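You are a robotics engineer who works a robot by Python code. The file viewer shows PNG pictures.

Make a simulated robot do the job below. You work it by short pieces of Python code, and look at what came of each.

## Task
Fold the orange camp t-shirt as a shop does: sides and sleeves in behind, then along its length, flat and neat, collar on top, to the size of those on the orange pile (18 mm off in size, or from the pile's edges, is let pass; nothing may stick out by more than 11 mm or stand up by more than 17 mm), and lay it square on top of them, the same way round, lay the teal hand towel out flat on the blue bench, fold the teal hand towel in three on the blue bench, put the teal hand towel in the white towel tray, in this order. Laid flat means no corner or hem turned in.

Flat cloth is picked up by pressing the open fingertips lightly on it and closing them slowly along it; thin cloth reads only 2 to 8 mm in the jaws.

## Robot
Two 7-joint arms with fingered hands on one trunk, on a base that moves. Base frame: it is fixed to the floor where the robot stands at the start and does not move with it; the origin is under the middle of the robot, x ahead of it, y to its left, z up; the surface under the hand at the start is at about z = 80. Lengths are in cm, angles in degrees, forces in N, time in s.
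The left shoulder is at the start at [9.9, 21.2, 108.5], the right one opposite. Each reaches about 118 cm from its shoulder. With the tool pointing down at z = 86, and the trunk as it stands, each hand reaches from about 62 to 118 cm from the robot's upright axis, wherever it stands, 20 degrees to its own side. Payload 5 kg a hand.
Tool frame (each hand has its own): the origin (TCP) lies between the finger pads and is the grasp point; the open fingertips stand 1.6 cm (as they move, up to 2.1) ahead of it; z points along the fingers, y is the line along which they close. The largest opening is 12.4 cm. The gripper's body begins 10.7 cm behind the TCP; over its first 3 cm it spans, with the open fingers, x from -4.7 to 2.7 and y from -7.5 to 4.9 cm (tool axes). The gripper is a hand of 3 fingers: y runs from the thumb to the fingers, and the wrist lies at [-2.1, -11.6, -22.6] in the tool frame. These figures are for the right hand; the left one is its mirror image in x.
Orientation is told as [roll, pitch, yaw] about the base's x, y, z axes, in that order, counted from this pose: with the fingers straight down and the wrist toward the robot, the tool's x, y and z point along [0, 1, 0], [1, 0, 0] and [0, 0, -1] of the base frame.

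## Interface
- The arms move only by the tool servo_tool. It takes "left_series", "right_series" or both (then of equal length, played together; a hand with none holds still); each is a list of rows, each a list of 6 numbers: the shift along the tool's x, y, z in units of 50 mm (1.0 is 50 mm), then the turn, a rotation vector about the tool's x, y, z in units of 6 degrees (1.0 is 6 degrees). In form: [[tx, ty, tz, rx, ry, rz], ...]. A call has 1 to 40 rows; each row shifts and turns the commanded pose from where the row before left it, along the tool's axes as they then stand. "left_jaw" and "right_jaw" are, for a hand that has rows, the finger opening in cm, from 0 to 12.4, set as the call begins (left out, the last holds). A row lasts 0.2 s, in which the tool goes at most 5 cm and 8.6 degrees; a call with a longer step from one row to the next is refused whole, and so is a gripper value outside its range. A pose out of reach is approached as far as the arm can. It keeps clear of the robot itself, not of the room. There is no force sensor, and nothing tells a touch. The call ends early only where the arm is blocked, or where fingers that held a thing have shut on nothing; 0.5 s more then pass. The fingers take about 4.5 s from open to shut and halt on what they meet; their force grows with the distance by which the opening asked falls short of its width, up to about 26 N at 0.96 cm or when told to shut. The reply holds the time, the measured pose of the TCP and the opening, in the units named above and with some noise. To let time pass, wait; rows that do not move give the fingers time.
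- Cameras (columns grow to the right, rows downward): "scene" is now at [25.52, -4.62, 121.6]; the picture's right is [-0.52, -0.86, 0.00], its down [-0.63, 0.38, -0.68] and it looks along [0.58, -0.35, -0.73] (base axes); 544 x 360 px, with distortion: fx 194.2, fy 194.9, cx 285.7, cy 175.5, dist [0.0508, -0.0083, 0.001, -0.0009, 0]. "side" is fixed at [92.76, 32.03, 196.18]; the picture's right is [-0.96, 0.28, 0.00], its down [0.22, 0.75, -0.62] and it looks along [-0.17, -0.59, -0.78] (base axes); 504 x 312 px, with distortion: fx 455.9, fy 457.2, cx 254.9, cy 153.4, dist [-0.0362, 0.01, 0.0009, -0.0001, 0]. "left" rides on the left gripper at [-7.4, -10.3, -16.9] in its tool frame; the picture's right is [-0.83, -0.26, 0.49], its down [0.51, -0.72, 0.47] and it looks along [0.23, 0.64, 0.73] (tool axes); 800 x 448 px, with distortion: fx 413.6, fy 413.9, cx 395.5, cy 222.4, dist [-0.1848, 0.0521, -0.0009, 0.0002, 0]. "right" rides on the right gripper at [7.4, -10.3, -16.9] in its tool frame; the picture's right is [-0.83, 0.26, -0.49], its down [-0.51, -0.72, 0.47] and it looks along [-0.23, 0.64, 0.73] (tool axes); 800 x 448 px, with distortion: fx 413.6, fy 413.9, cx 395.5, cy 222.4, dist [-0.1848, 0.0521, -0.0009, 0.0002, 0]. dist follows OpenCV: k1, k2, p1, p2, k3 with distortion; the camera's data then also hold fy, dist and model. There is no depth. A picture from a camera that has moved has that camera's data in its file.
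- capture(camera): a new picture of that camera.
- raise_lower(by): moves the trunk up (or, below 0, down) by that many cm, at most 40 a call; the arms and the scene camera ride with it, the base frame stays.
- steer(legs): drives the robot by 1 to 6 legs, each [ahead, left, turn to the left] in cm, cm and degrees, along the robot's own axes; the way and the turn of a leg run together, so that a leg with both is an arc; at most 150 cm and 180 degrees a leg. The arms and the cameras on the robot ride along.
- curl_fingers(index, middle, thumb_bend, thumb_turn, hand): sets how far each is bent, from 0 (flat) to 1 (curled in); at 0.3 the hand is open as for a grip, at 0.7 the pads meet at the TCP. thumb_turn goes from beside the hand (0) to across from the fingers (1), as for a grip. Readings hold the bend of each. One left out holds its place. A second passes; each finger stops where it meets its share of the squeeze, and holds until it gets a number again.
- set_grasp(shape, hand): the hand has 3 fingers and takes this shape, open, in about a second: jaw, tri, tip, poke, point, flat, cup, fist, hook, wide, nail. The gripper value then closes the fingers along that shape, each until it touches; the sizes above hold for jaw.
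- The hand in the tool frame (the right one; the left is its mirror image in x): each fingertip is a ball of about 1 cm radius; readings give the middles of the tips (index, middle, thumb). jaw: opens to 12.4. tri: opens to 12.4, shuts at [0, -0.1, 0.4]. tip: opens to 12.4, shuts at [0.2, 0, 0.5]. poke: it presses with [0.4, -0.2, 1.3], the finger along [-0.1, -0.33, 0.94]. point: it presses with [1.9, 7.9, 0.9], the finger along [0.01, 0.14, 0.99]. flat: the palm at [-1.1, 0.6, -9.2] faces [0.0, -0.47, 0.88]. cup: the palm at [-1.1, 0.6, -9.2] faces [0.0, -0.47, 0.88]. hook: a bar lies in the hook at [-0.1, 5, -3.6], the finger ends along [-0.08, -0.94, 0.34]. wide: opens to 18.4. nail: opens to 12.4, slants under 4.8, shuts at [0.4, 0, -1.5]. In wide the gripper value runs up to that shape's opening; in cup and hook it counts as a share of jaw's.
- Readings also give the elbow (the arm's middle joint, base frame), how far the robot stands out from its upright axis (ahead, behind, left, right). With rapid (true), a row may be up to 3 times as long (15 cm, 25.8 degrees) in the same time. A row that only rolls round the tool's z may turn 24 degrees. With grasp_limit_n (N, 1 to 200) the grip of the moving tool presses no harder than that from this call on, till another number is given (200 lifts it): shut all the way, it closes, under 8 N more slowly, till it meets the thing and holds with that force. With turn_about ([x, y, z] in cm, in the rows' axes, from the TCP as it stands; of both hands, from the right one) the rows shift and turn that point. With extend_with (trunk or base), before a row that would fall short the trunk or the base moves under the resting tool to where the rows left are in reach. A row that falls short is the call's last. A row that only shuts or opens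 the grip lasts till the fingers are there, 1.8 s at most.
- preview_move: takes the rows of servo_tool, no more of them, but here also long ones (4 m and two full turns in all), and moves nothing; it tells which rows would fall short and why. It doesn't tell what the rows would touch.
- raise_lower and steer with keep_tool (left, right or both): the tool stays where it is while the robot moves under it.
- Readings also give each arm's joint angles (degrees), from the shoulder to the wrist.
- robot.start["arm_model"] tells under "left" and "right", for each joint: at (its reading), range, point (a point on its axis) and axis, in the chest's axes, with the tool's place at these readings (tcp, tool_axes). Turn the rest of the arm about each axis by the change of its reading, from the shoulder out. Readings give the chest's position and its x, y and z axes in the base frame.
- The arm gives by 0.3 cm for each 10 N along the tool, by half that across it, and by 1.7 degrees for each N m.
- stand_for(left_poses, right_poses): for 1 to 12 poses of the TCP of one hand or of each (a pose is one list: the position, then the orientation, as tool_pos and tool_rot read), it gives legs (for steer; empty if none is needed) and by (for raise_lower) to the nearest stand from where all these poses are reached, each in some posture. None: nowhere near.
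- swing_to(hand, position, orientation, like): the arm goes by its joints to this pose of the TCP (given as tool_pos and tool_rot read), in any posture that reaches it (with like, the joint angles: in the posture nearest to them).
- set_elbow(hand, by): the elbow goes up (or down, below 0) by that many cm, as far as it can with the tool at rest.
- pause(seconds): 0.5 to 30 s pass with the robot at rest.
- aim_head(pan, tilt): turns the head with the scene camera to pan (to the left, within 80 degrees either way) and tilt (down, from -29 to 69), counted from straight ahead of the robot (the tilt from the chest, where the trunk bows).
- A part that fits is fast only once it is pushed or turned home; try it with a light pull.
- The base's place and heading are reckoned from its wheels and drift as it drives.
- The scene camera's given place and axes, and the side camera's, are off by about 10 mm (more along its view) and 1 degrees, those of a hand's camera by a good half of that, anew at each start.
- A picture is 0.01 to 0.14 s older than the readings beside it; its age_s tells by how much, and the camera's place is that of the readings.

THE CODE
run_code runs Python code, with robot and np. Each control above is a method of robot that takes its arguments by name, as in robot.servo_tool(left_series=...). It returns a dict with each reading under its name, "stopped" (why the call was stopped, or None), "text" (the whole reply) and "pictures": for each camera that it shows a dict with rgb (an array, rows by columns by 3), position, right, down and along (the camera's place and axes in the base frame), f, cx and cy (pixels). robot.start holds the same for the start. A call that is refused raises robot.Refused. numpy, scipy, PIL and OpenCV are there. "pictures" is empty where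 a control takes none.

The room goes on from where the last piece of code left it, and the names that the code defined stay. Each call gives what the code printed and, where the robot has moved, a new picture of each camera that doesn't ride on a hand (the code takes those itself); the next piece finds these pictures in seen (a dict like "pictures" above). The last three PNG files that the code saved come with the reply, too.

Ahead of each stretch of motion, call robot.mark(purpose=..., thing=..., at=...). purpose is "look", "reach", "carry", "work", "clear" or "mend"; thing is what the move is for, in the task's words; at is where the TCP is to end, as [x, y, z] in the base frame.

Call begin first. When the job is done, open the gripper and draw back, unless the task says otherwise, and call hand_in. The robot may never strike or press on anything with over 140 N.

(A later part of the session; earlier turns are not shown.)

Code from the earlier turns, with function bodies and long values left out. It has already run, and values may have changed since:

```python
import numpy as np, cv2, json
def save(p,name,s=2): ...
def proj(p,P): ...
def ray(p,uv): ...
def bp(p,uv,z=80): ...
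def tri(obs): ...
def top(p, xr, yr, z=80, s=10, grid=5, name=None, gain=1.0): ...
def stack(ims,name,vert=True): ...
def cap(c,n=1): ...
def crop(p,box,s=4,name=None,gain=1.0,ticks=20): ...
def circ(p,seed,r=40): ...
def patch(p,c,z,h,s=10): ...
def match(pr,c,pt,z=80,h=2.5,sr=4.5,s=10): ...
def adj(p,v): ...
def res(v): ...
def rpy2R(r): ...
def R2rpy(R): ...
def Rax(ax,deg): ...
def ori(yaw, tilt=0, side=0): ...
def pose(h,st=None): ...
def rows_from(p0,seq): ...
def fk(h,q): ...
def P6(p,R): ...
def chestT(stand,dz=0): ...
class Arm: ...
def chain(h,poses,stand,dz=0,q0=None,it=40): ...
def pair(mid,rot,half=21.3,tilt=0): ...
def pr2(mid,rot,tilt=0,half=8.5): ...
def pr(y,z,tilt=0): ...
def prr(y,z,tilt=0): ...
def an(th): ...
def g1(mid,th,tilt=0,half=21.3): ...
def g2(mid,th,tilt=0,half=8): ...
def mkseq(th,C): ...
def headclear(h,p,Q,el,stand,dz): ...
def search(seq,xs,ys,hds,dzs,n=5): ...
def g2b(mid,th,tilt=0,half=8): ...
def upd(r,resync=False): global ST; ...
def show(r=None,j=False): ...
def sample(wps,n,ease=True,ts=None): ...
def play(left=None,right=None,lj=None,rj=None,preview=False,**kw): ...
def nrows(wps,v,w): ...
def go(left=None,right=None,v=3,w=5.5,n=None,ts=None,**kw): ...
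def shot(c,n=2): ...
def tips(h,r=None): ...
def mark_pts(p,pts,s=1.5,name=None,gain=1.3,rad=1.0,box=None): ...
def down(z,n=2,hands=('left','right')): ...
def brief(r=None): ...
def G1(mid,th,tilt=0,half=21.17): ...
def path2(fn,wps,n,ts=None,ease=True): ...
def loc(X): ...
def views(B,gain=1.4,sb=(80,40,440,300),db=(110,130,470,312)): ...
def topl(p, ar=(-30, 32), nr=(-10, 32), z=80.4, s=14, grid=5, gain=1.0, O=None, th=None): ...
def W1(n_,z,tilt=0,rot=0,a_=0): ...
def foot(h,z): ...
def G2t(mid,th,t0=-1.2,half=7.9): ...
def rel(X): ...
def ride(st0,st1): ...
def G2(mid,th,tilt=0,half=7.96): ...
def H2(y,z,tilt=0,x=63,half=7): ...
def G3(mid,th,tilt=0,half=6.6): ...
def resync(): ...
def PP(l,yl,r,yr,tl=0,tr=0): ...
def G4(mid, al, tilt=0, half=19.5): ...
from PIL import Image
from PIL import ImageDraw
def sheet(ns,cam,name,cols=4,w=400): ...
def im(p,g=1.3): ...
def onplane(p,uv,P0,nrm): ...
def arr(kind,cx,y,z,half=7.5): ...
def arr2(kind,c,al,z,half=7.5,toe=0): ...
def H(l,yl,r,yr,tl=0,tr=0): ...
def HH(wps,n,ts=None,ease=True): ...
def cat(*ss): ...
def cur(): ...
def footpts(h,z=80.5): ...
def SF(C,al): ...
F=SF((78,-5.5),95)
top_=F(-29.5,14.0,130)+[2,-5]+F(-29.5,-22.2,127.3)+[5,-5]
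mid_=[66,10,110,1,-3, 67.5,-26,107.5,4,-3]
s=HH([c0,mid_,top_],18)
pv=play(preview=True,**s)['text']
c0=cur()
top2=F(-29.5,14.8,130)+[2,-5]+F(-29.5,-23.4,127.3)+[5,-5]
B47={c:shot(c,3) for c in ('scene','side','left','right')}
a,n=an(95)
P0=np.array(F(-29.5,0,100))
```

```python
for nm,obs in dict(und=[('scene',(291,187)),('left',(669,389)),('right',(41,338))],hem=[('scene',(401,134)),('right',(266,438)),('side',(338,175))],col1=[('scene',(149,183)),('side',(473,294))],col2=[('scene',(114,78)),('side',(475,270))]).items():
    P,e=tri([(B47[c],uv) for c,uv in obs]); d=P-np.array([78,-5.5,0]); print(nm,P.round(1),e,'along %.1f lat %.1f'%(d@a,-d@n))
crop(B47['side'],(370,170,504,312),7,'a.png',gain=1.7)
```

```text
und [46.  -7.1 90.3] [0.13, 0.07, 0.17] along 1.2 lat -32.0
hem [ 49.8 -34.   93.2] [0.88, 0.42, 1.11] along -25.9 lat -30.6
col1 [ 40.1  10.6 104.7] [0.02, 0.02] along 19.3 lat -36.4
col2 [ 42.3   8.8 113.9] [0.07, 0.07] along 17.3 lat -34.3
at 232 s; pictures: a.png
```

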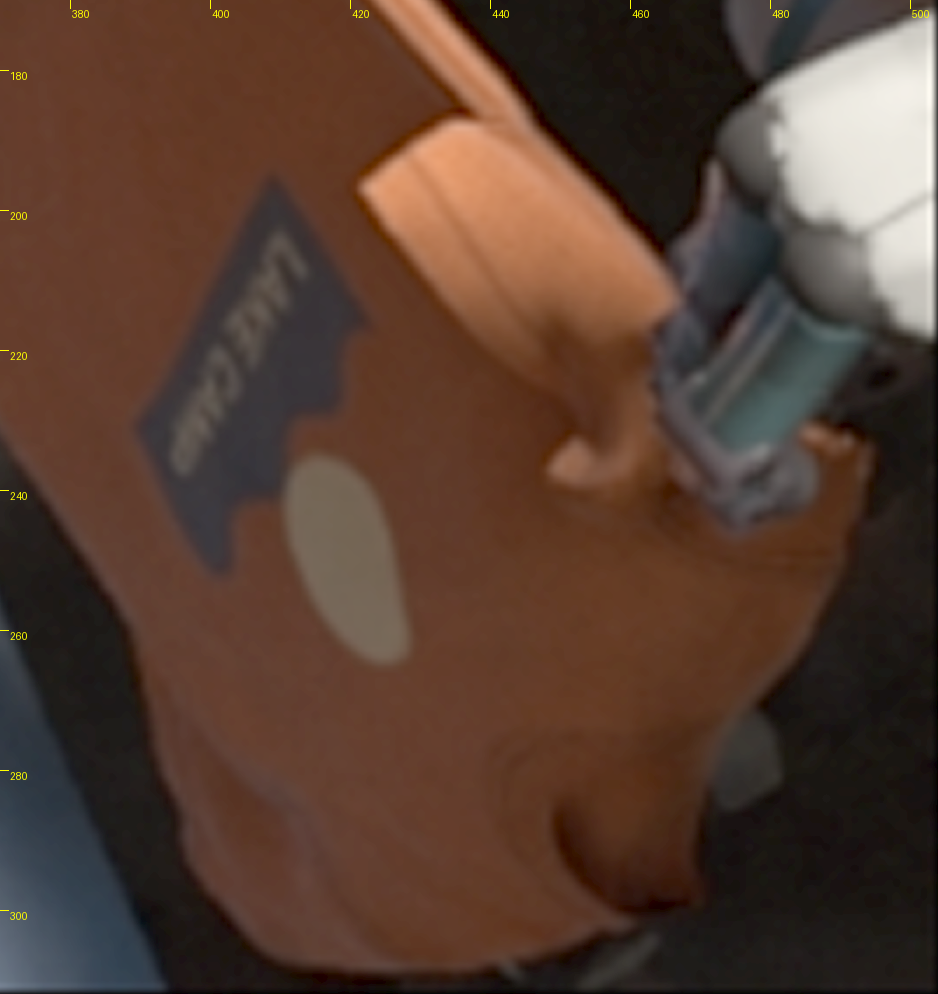

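```python
c0=cur()
e1=F(12,14.6,91)+[5,0]+F(12,-23.0,88.3)+[5,0]
m1=F(-18,14.8,120.5)+[3,-4]+F(-18,-23.4,117.8)+[5,-4]
s=HH([c0,m1,e1],20)
pv=play(preview=True,**s)['text']; print(pv[:100])
r=play(**s); show()
B48={c:shot(c,3) for c in ('scene','side','left','right')}
stack([im(B48['left'],1.2),im(B48['right'],1.2)],'b.png',True)
stack([top(B48[c],(44,100),(-36,26),80.5,10,gain=1.2) for c in ('scene','side','left')],'c.png',False)
```

```text
every row is in reach
left fingertips at the last pose, as now bent (base frame): [[89.3, 9.1, 90.4], [88.7, 11.7, 90.6], [87.4, 9.9, 90.6]]
right fingertips at the last pose, as now bent (base frame): [[92.4, -26.5, 87.8], [92.3, -28.9, 88.0], [90.6, -27.5, 87.9]]
every row is in reach
left fingertips at the last pose, as now bent (base frame): [[89.3, 9.1, 90.4]
t 237.1 stopped None
left [88.67, 10.11, 91.08] [0.2, -0.4, 4.9] w 0.0 err [-0.01  0.02  0.08] 0.5 [0.7, 0.72, 0.7, 1.0] 
right [92.11, -27.39, 88.21] [0.1, -0.2, 5.1] w 0.0 err [ 0.15 -0.02 -0.09] 0.2 [0.7, 0.72, 0.68, 1.0]
at 237 s; pictures: scene, side, b.png, c.png
```

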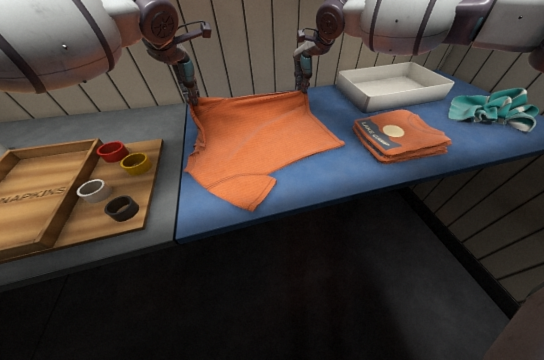

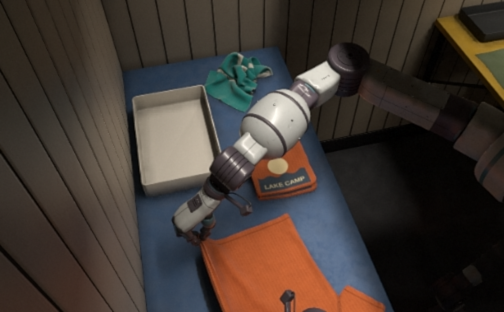

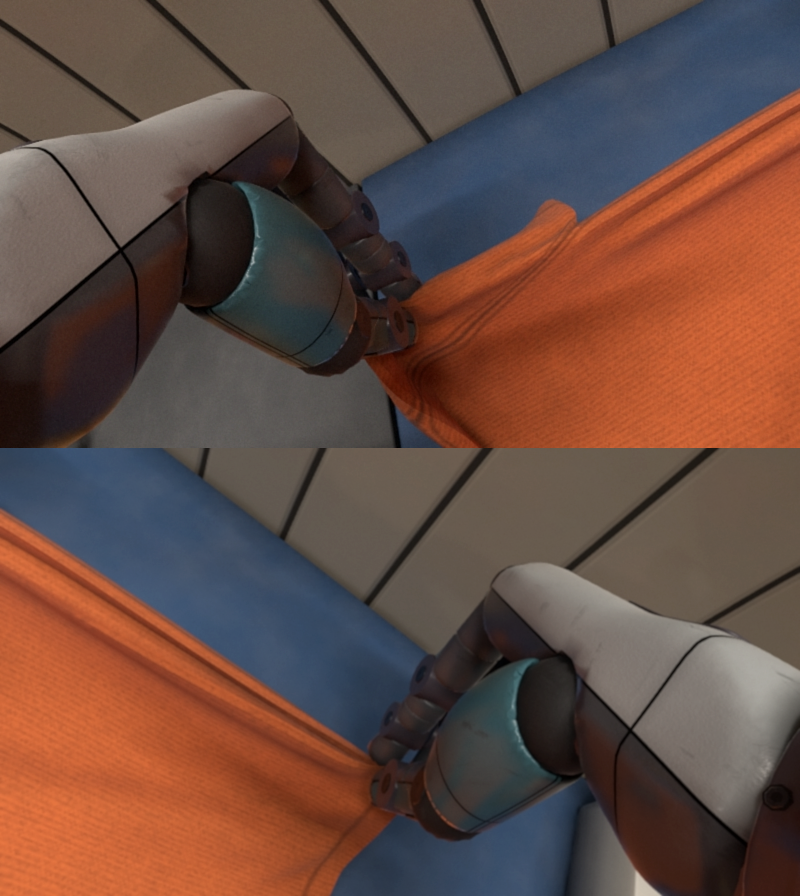

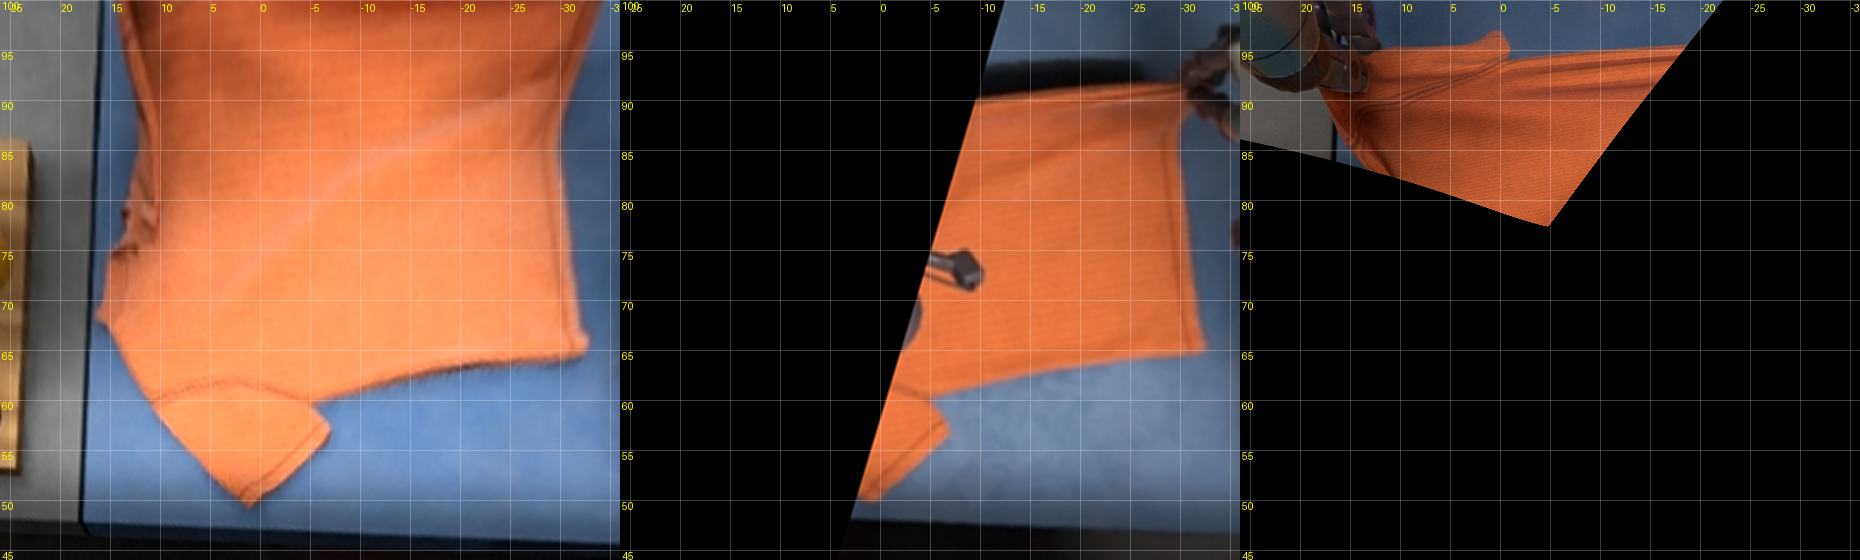

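```python
crop(B48['scene'],(165,85,265,195),10,'a.png',gain=1.6)
```

```text
at 237 s; pictures: a.png
```

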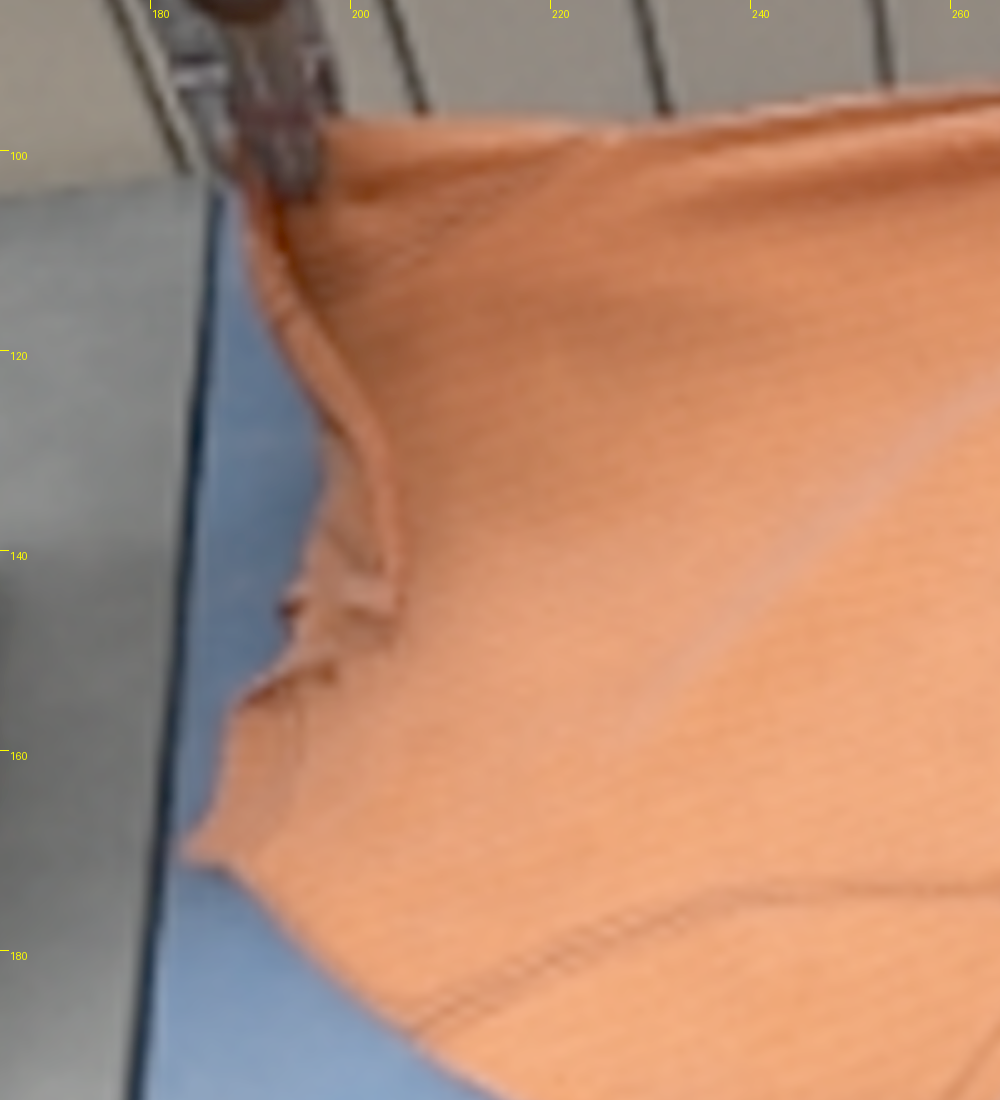

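```python
c0=cur()
e2=[94.3,11.3,83,-8,0, 96.2,-25.6,83,8,0]
s=HH([c0,[92.6,10.8,86.3,-2,0, 94.8,-26.4,85.2,7,0],e2],6)
r=play(**s); show()
B49={c:shot(c,3) for c in ('scene','side','left','right')}
crop(B49['scene'],(165,85,265,195),8,'a.png',gain=1.6)
stack([top(B49[c],(44,104),(-36,26),80.5,10,gain=1.2) for c in ('scene','side','left')],'c.png',False)
```

```text
t 238.9 stopped None
left [94.31, 11.23, 83.07] [-0.1, -0.1, -7.9] w 0.0 err [ 0.01 -0.07  0.07] 0.2 [0.69, 0.72, 0.7, 1.0] 
right [96.42, -25.72, 82.9] [0.0, -0.2, 7.8] w 0.0 err [ 0.22 -0.12 -0.1 ] 0.3 [0.7, 0.72, 0.68, 1.0]
at 239 s; pictures: scene, side, a.png, c.png
```

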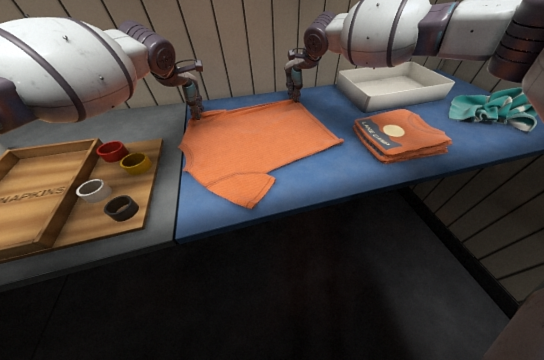

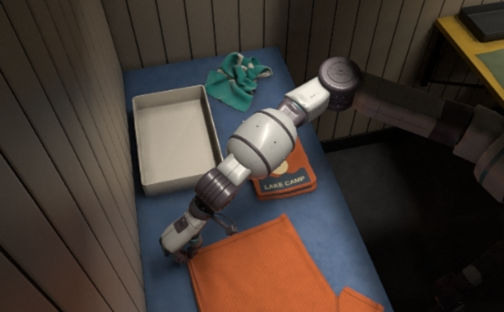

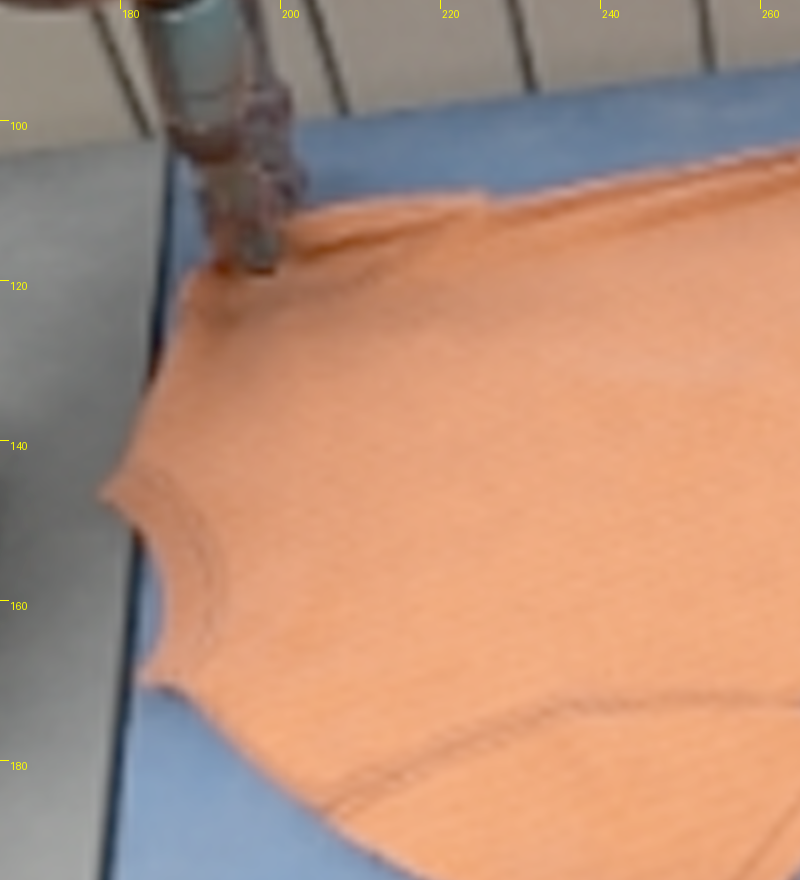

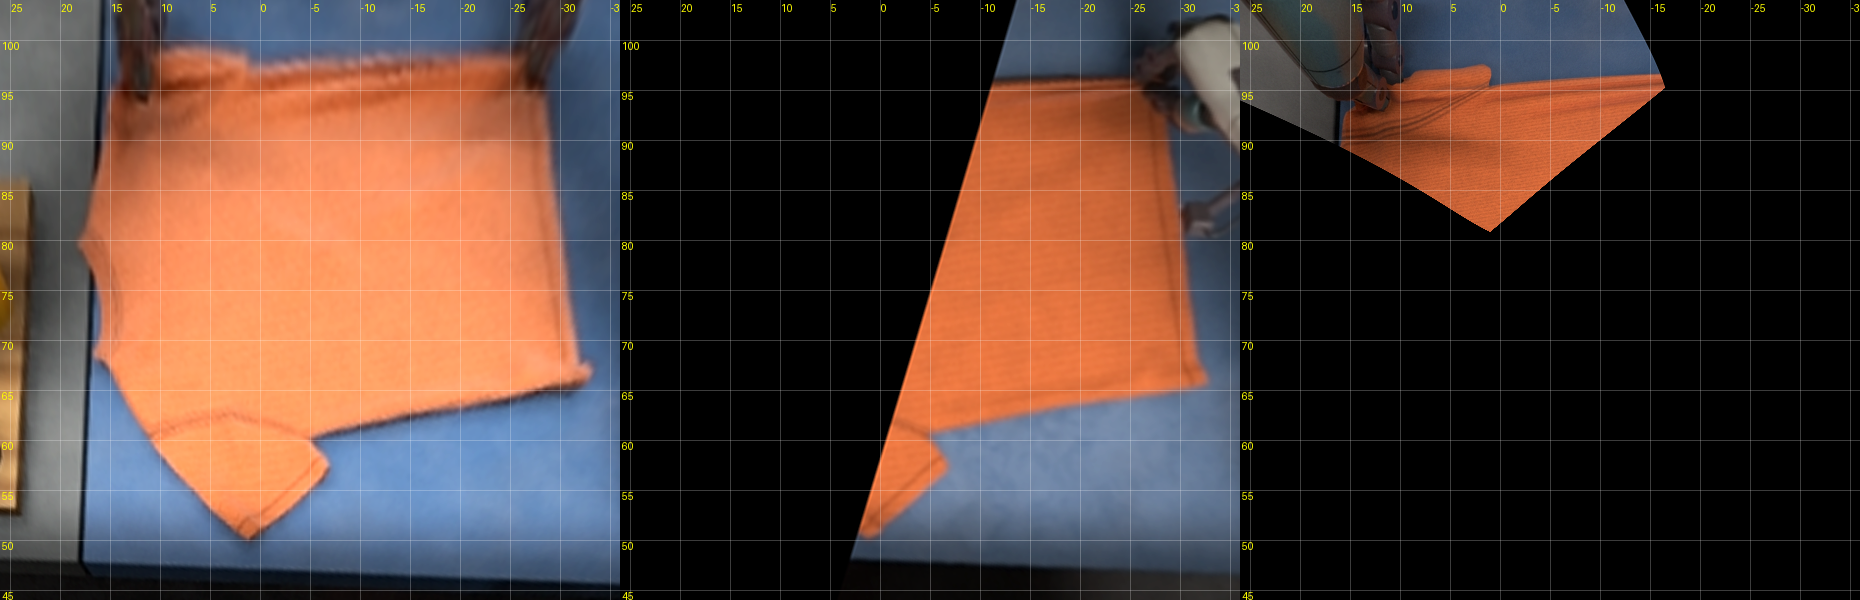

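```python
robot.mark(purpose="work",thing="orange camp t-shirt (fold far side and sleeve in)",at=[77.7,8,83.8])
F=SF((74.05,17.35),101)
c0=cur()
W=[c0,
   F(15.5,-9.8,87.3)+[-5,-8]+F(12.3,-46.5,84.6)+[9,-8],
   F(10,-9.7,88.8)+[-1,-17]+F(10.3,-46.5,85.2)+[10,-17],
   F(5,-9.7,87.2)+[3,-26]+F(8.3,-46.5,84.8)+[11,-26],
   F(1.8,-9.8,83.9)+[6,-32]+F(6.9,-46.5,83.9)+[11,-35]]
s=HH(W,12,ts=[0,1,2,3,4])
pv=play(preview=True,**s)['text']; print(pv[:100])
r=play(**s); show(j=True)
B50={c:shot(c,3) for c in ('scene','side','left','right')}
def tl(p,O=(74.05,17.35),th=101,z=80.6,s=11): 
    return topl(p,ar=(-54,6),nr=(-24,32),z=z,s=s,O=np.array([O[0],O[1],0]),th=th,gain=1.2)
stack([im(B50['left'],1.2),im(B50['right'],1.2)],'b.png',True)
stack([tl(B50[c],s=9) for c in ('scene','side','left','right')],'c.png',False)
```

```text
every row is in reach
left fingertips at the last pose, as now bent (base frame): [[78.5, 7.1, 83.7], [77.9, 9.7, 83.7], [76.8, 7.9, 82.9]]
right fingertips at the last pose, as now bent (base frame): [[90.3, -26.1, 83.7], [90.4, -28.5, 83.7], [88.9, -27.2, 82.7]]
every row is in reach
left fingertips at the last pose, as now bent (base frame): [[78.5, 7.1, 83.7]
t 241.7 stopped None
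left [77.65, 8.06, 83.99] [0.0, -32.1, 5.9] w 0.0 err [-0.04 -0.01  0.09] 0.1 [0.69, 0.72, 0.7, 1.0] ([120.0, 24.1, -97.5, 111.2, 11.0, -79.3, 93.8], [41.29, 49.42, 103.1])
right [89.82, -27.06, 83.89] [-0.1, -35.0, 11.1] w 0.0 err [ 0.12 -0.08 -0.01] 0.1 [0.7, 0.72, 0.68, 1.0] ([-54.5, 102.8, 75.1, 106.0, 5.8, -29.9, 88.7], [34.2, -59.31, 107.39])
at 242 s; pictures: scene, side, b.png
```

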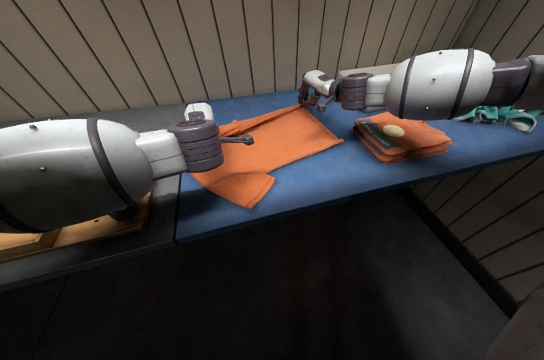

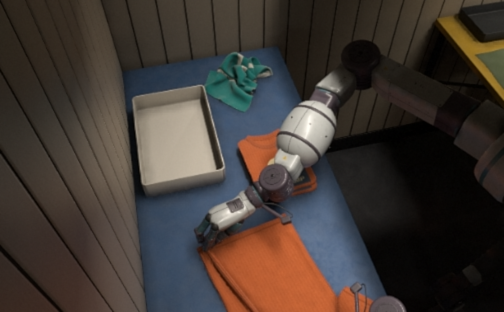

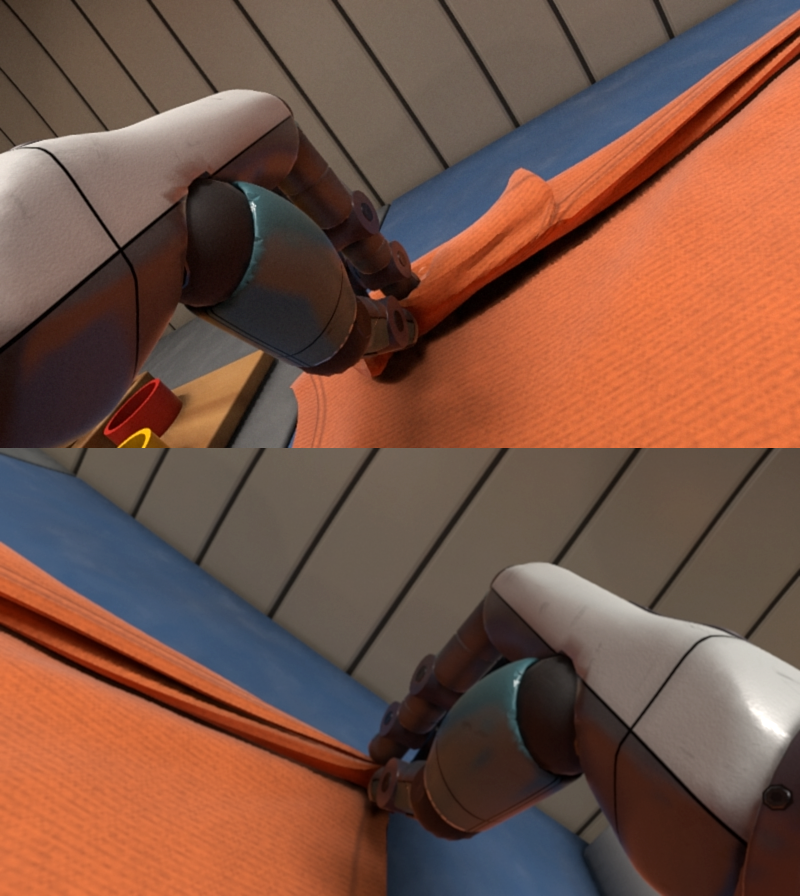

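```python
def tsh(p,O=(74.05,17.35),th=101,z=80.6,s=12,lat=(-30,22),alo=(-53,5),gain=1.2):
    """shirt-frame top view: picture up = +lat (away), picture left = +along (collar)"""
    import cv2
    a,n=an(th); O=np.array([O[0],O[1],z])
    A=alo[1]-np.arange(int((alo[1]-alo[0])*s))/s; Lt=lat[1]-np.arange(int((lat[1]-lat[0])*s))/s
    AA,LL=np.meshgrid(A,Lt); P=O+AA[...,None]*a-LL[...,None]*n
    uv=np.array(proj(p,P.reshape(-1,3))).reshape(*AA.shape,2).astype(np.float32)
    dep=((P-np.array(p['position']))@np.array(p['along']))/np.linalg.norm(P-np.array(p['position']),axis=-1)
    uv[dep<0.45]=-10
    I=cv2.remap(np.clip(p['rgb']*gain,0,255).astype(np.uint8),uv[...,0],uv[...,1],cv2.INTER_CUBIC)
    I=Image.fromarray(I).convert('RGB'); d=ImageDraw.Draw(I,'RGBA')
    for v in range(int(np.ceil(alo[0]/5)*5),int(alo[1])+1,5):
        x=(alo[1]-v)*s; d.line([(x,0),(x,I.height)],fill=(255,255,255,60)); d.text((x+2,2),str(v),fill=(255,255,0))
    for v in range(int(np.ceil(lat[0]/5)*5),int(lat[1])+1,5):
        y=(lat[1]-v)*s; d.line([(0,y),(I.width,y)],fill=(255,255,255,60)); d.text((2,y+2),str(v),fill=(255,255,0))
    return I
stack([tsh(B50[c],s=14) for c in ('scene','side')],'a.png',False)
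crop(B50['side'],(180,200,340,312),7,'b.png',gain=1.3)
```

```text
at 242 s; pictures: a.png, b.png
```

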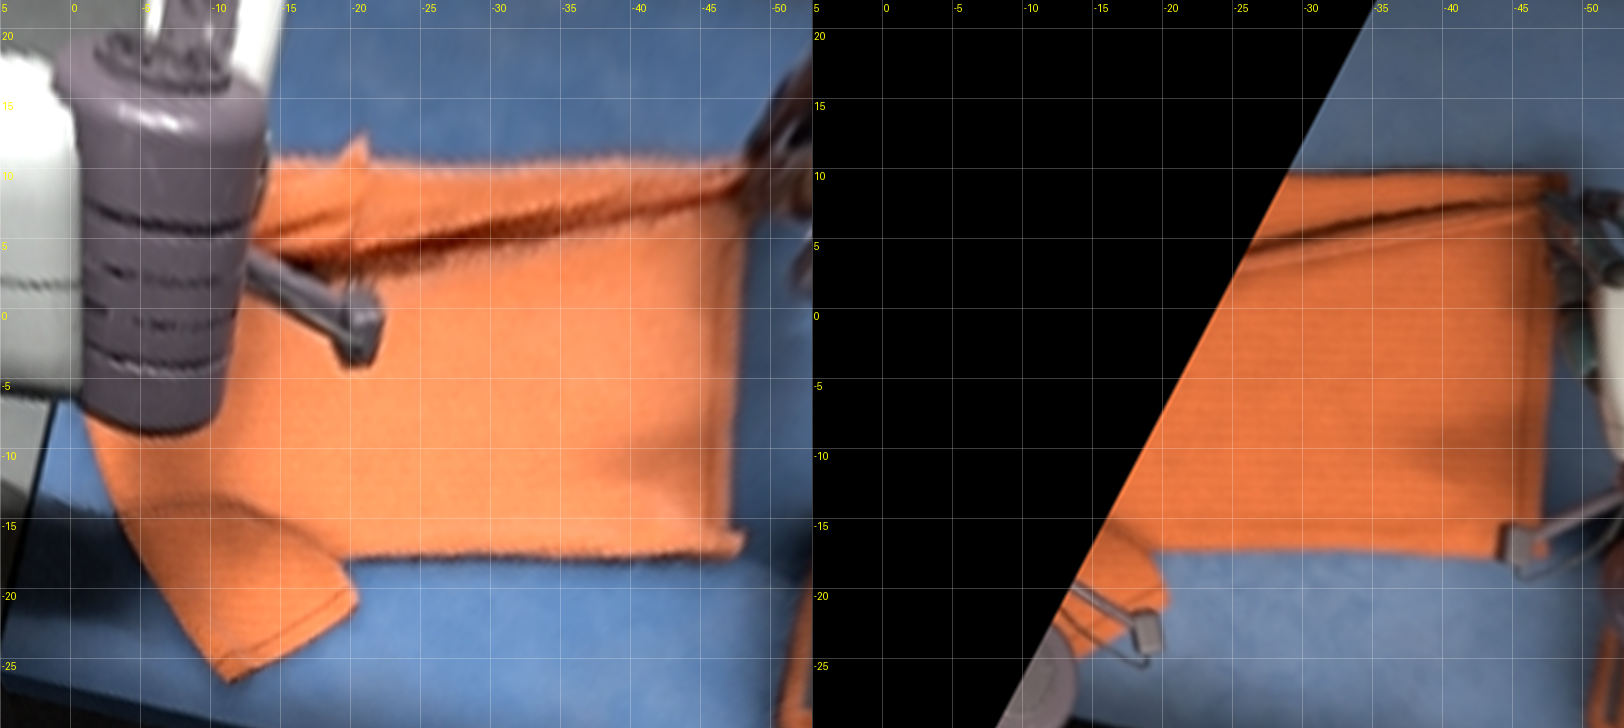

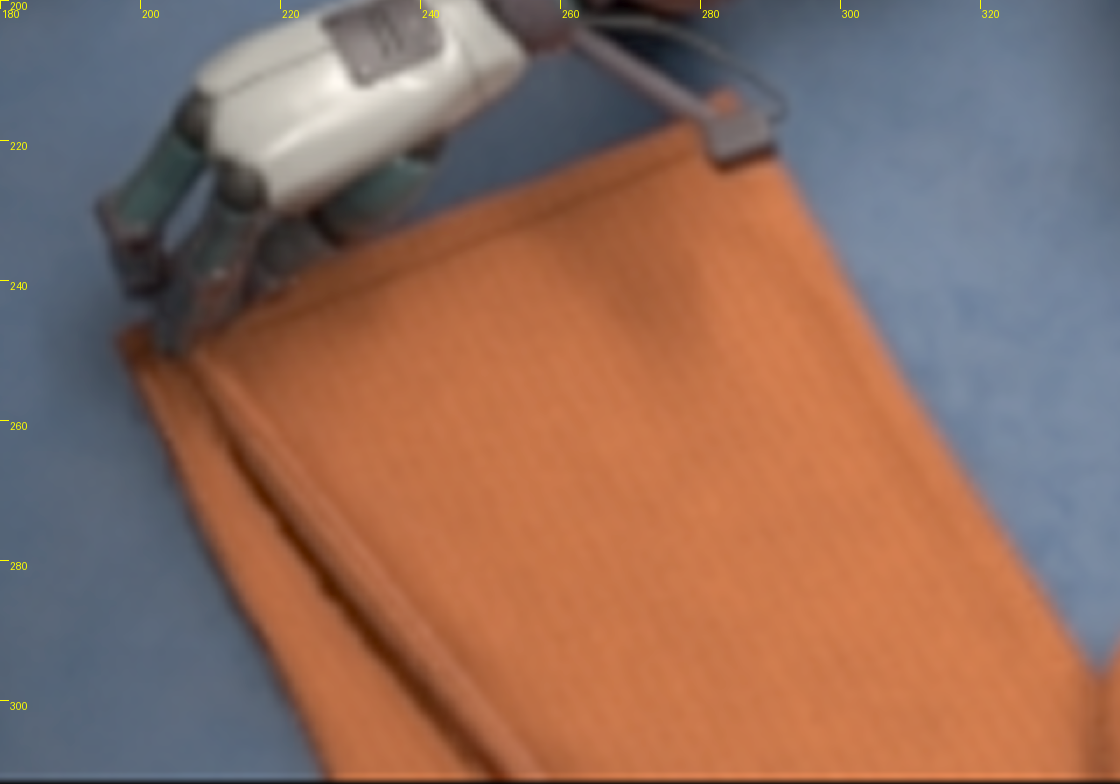

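```python
robot.mark(purpose="reach",thing="orange camp t-shirt (near sleeve and hem corner)",at=F(-23.5,-11.5,82))
c0=cur()
w0=F(1.5,-9.8,84.1)+[6,-32]+F(6.5,-46.5,84.1)+[11,-35]
w1=F(-3.5,-9.9,85.5)+[7,-28]+F(1.5,-46.4,85.3)+[11,-30]
w2=F(-16,-11,97)+[11,-5]+F(-11,-45.5,96)+[11,-5]
s=cat(HH([c0,w0],6),HH([w0,w1,w2],10))
r=play(lj=3.6,rj=3.6,**s); show()
B51={c:shot(c,3) for c in ('scene','side','left','right')}
stack([im(B51['left'],1.2),im(B51['right'],1.2)],'b.png',True)
stack([tsh(B51[c],s=10.5) for c in ('scene','left','right')],'a.png',False)
```

```text
t 246.3 stopped None
left [60.44, 3.5, 97.03] [0.2, -5.1, 11.1] w 3.74 err [-0.    0.    0.03] 0.3 [0.59, 0.59, 0.58, 1.0] 
right [72.1, -29.5, 95.91] [-0.2, -5.0, 11.2] w 3.78 err [ 0.17 -0.09 -0.09] 0.3 [0.58, 0.58, 0.57, 1.0]
at 246 s; pictures: scene, side, b.png, a.png
```

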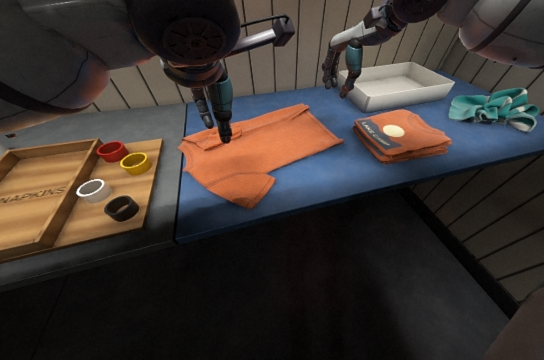

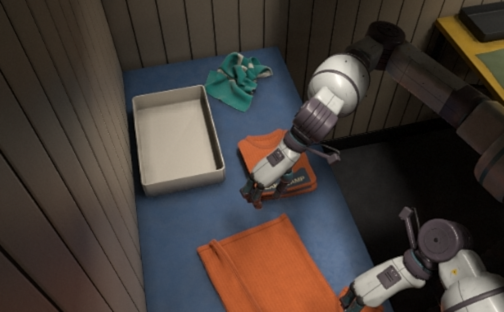

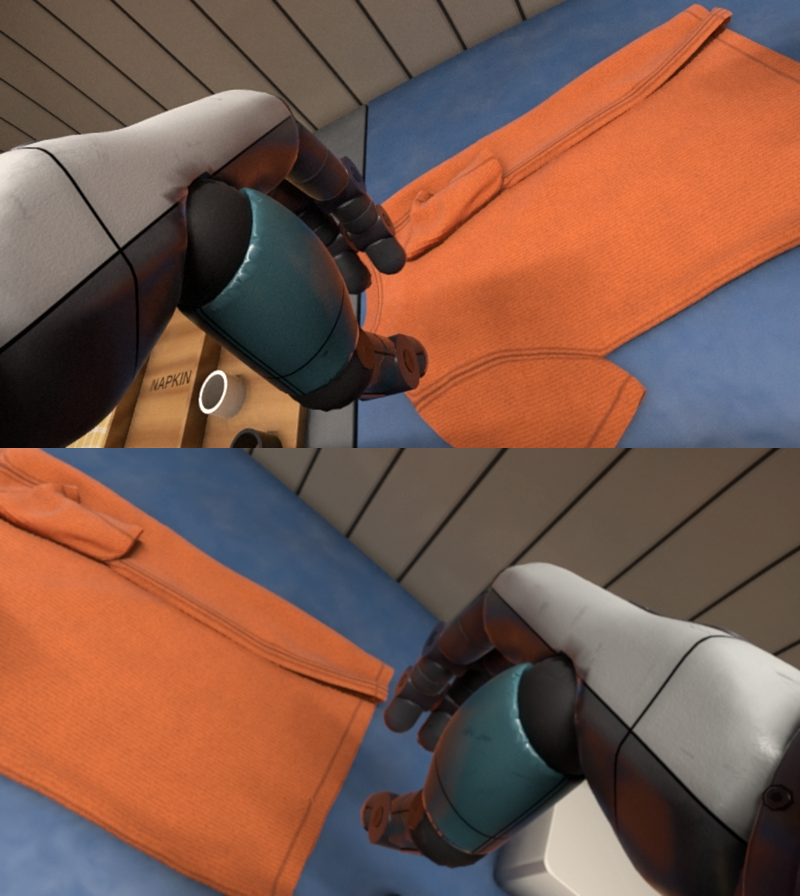

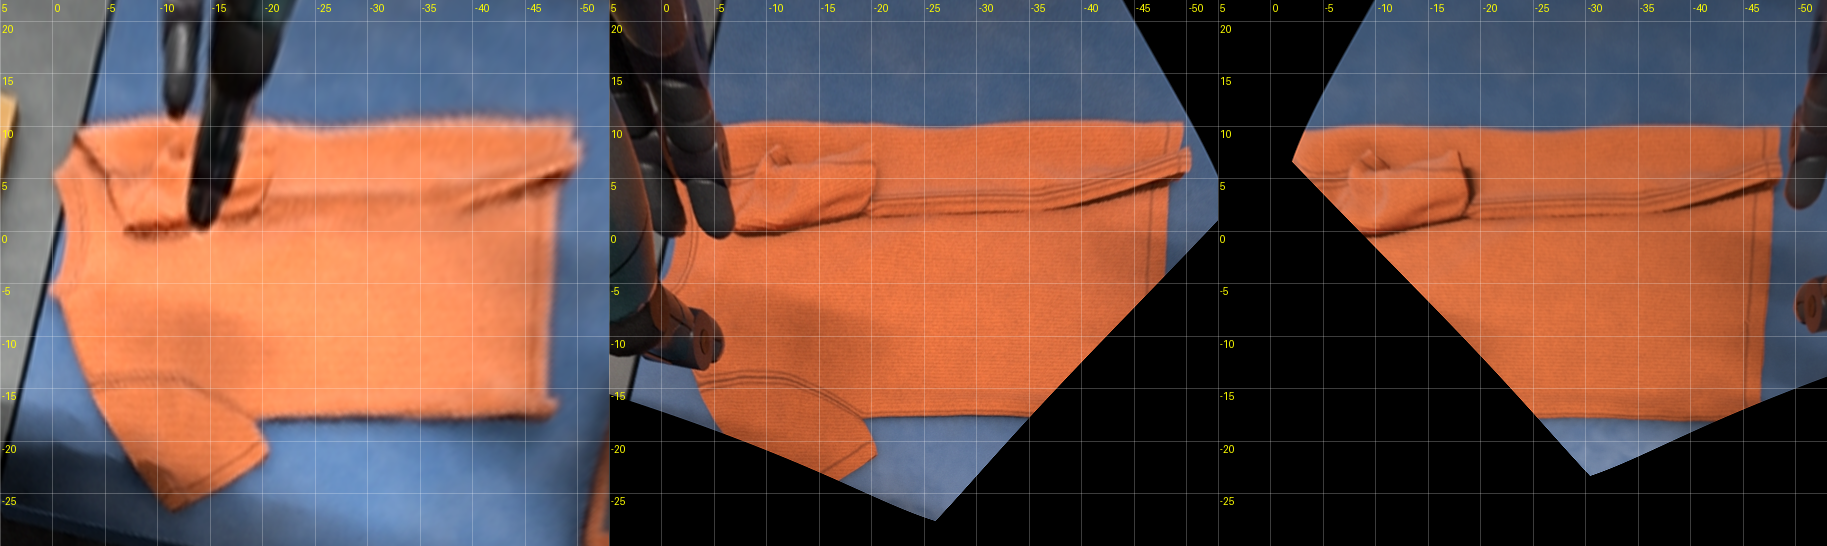

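```python
stack([crop(B51['right'],(240,170,400,280),5.5,gain=1.3),crop(B51['left'],(380,130,540,270),5,gain=1.3)],'a.png',False)
stack([crop(B51['scene'],(290,90,360,160),9,gain=1.4),crop(B51['side'],(190,200,310,290),8,gain=1.3)],'b.png',False)
s=[H(F(-23.3,-11.5,82),11,F(-16.3,-44.5,82),11),H(F(-10,-11.5,92),11,F(-10,-44.8,87),11,10,10),H(F(3,-11.5,84),11,F(-5,-45,84),11,25,25)]
search(s,[-3.77],[0.87],[12.8],[0],3)
```

```text
(0.0, -15, -3.77, 0.87, 12.8, 0, [[15, 26, 29], [18, 32, 29]], [32, 59])
at 246 s; pictures: a.png, b.png
```

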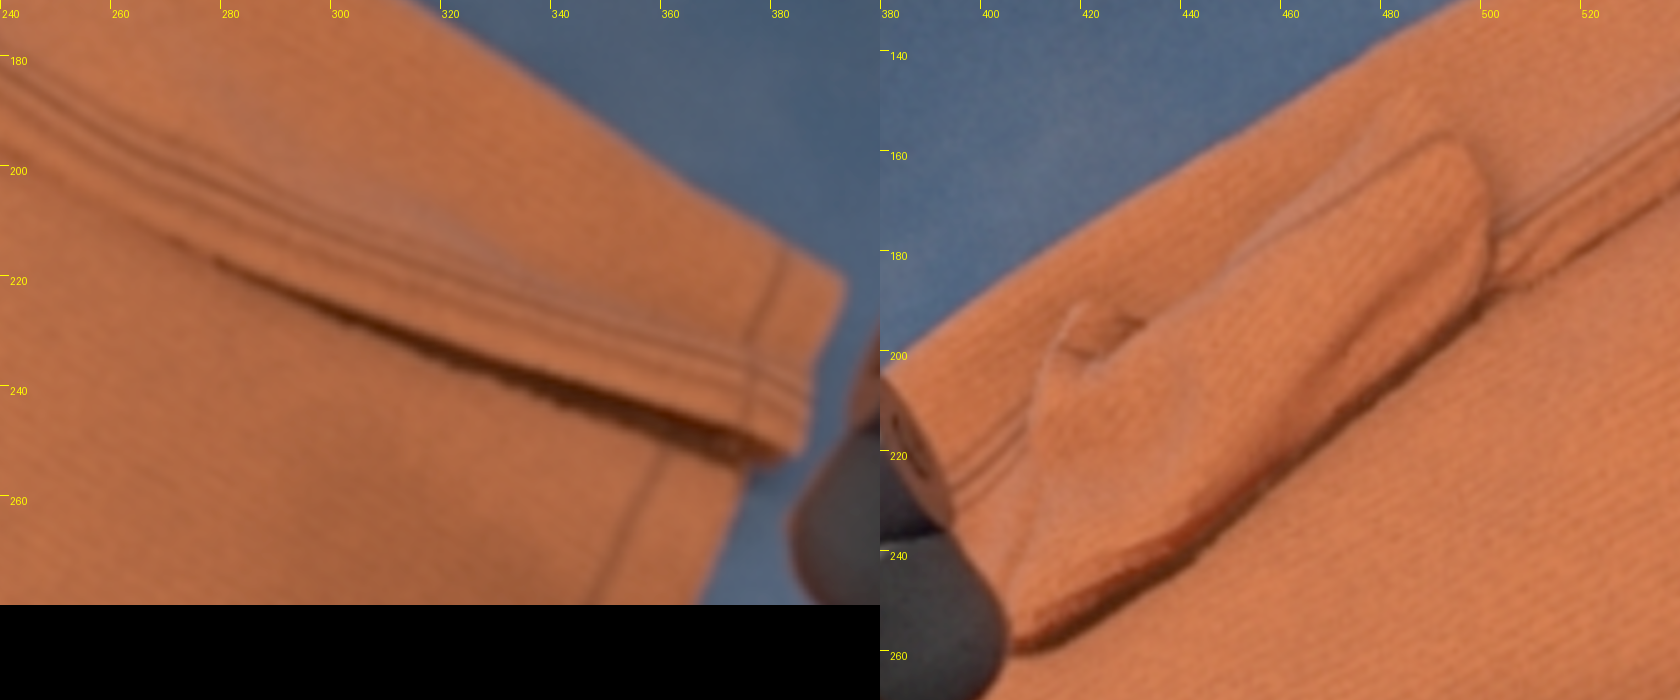

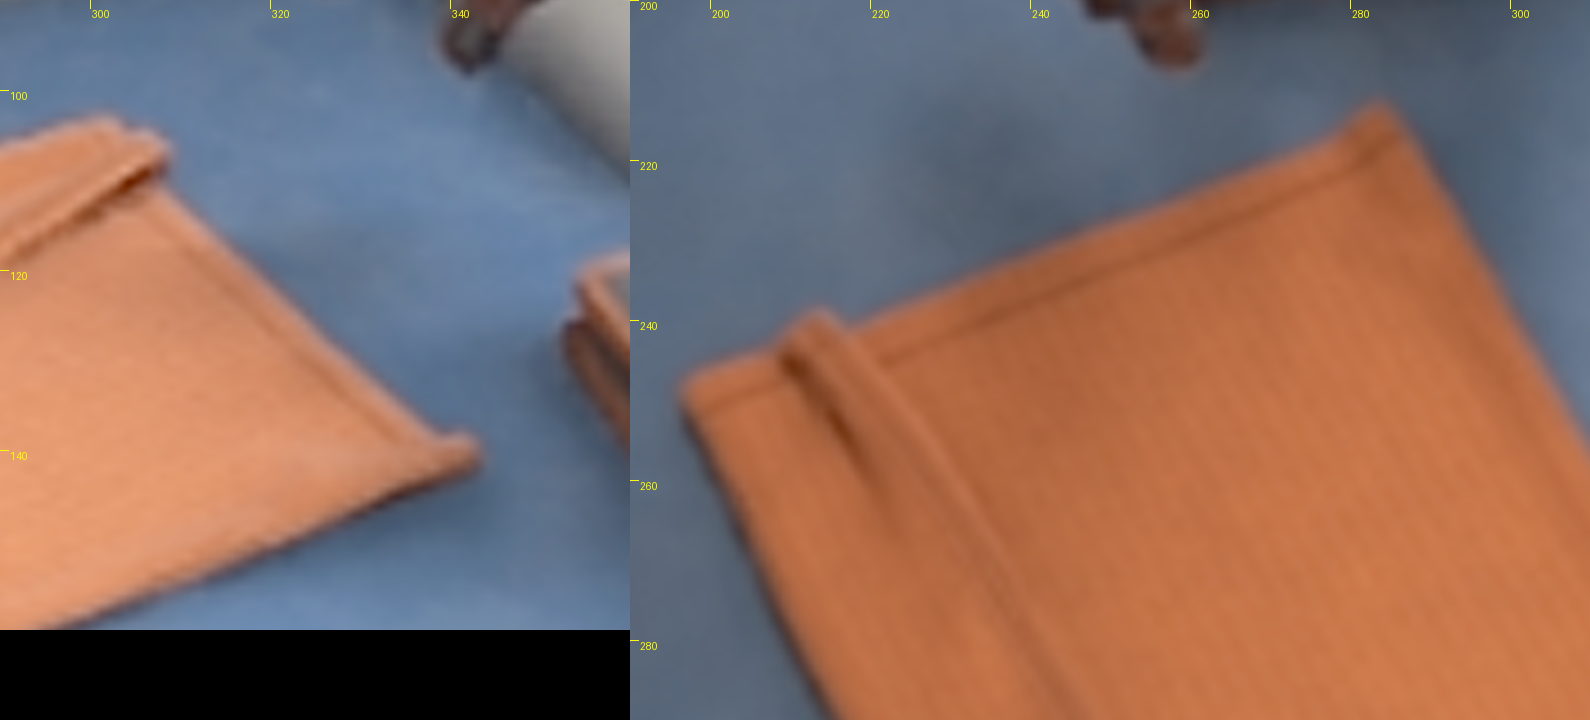

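```python
c0=cur()
w=F(-19.9,-10.3,84.8)+[11,-1.2]+F(-16.7,-44.6,84.8)+[11,-3.8]
r=play(lj=4,rj=3.6,**HH([c0,w],6)); show()
B52={c:shot(c,3) for c in ('left','right')}
stack([mark_pts(B52['left'],footpts('left'),s=1.2),mark_pts(B52['right'],footpts('right'),s=1.2)],'a.png',True)
stack([tsh(B52['left'],s=22,lat=(-30,0),alo=(-28,2),z=80.4),tsh(B52['right'],s=22,lat=(-30,0),alo=(-53,-23),z=80.4)],'b.png',False)
```

```text
t 248.0 stopped None
left [56.5, 3.43, 84.9] [0.0, -1.5, 11.2] w 4.03 err [ 0.02 -0.01  0.1 ] 0.4 [0.57, 0.57, 0.57, 1.0] 
right [66.37, -29.8, 84.73] [-0.2, -4.0, 11.2] w 3.78 err [ 0.2  -0.18 -0.07] 0.3 [0.58, 0.58, 0.57, 1.0]
at 248 s; pictures: scene, side, a.png, b.png
```

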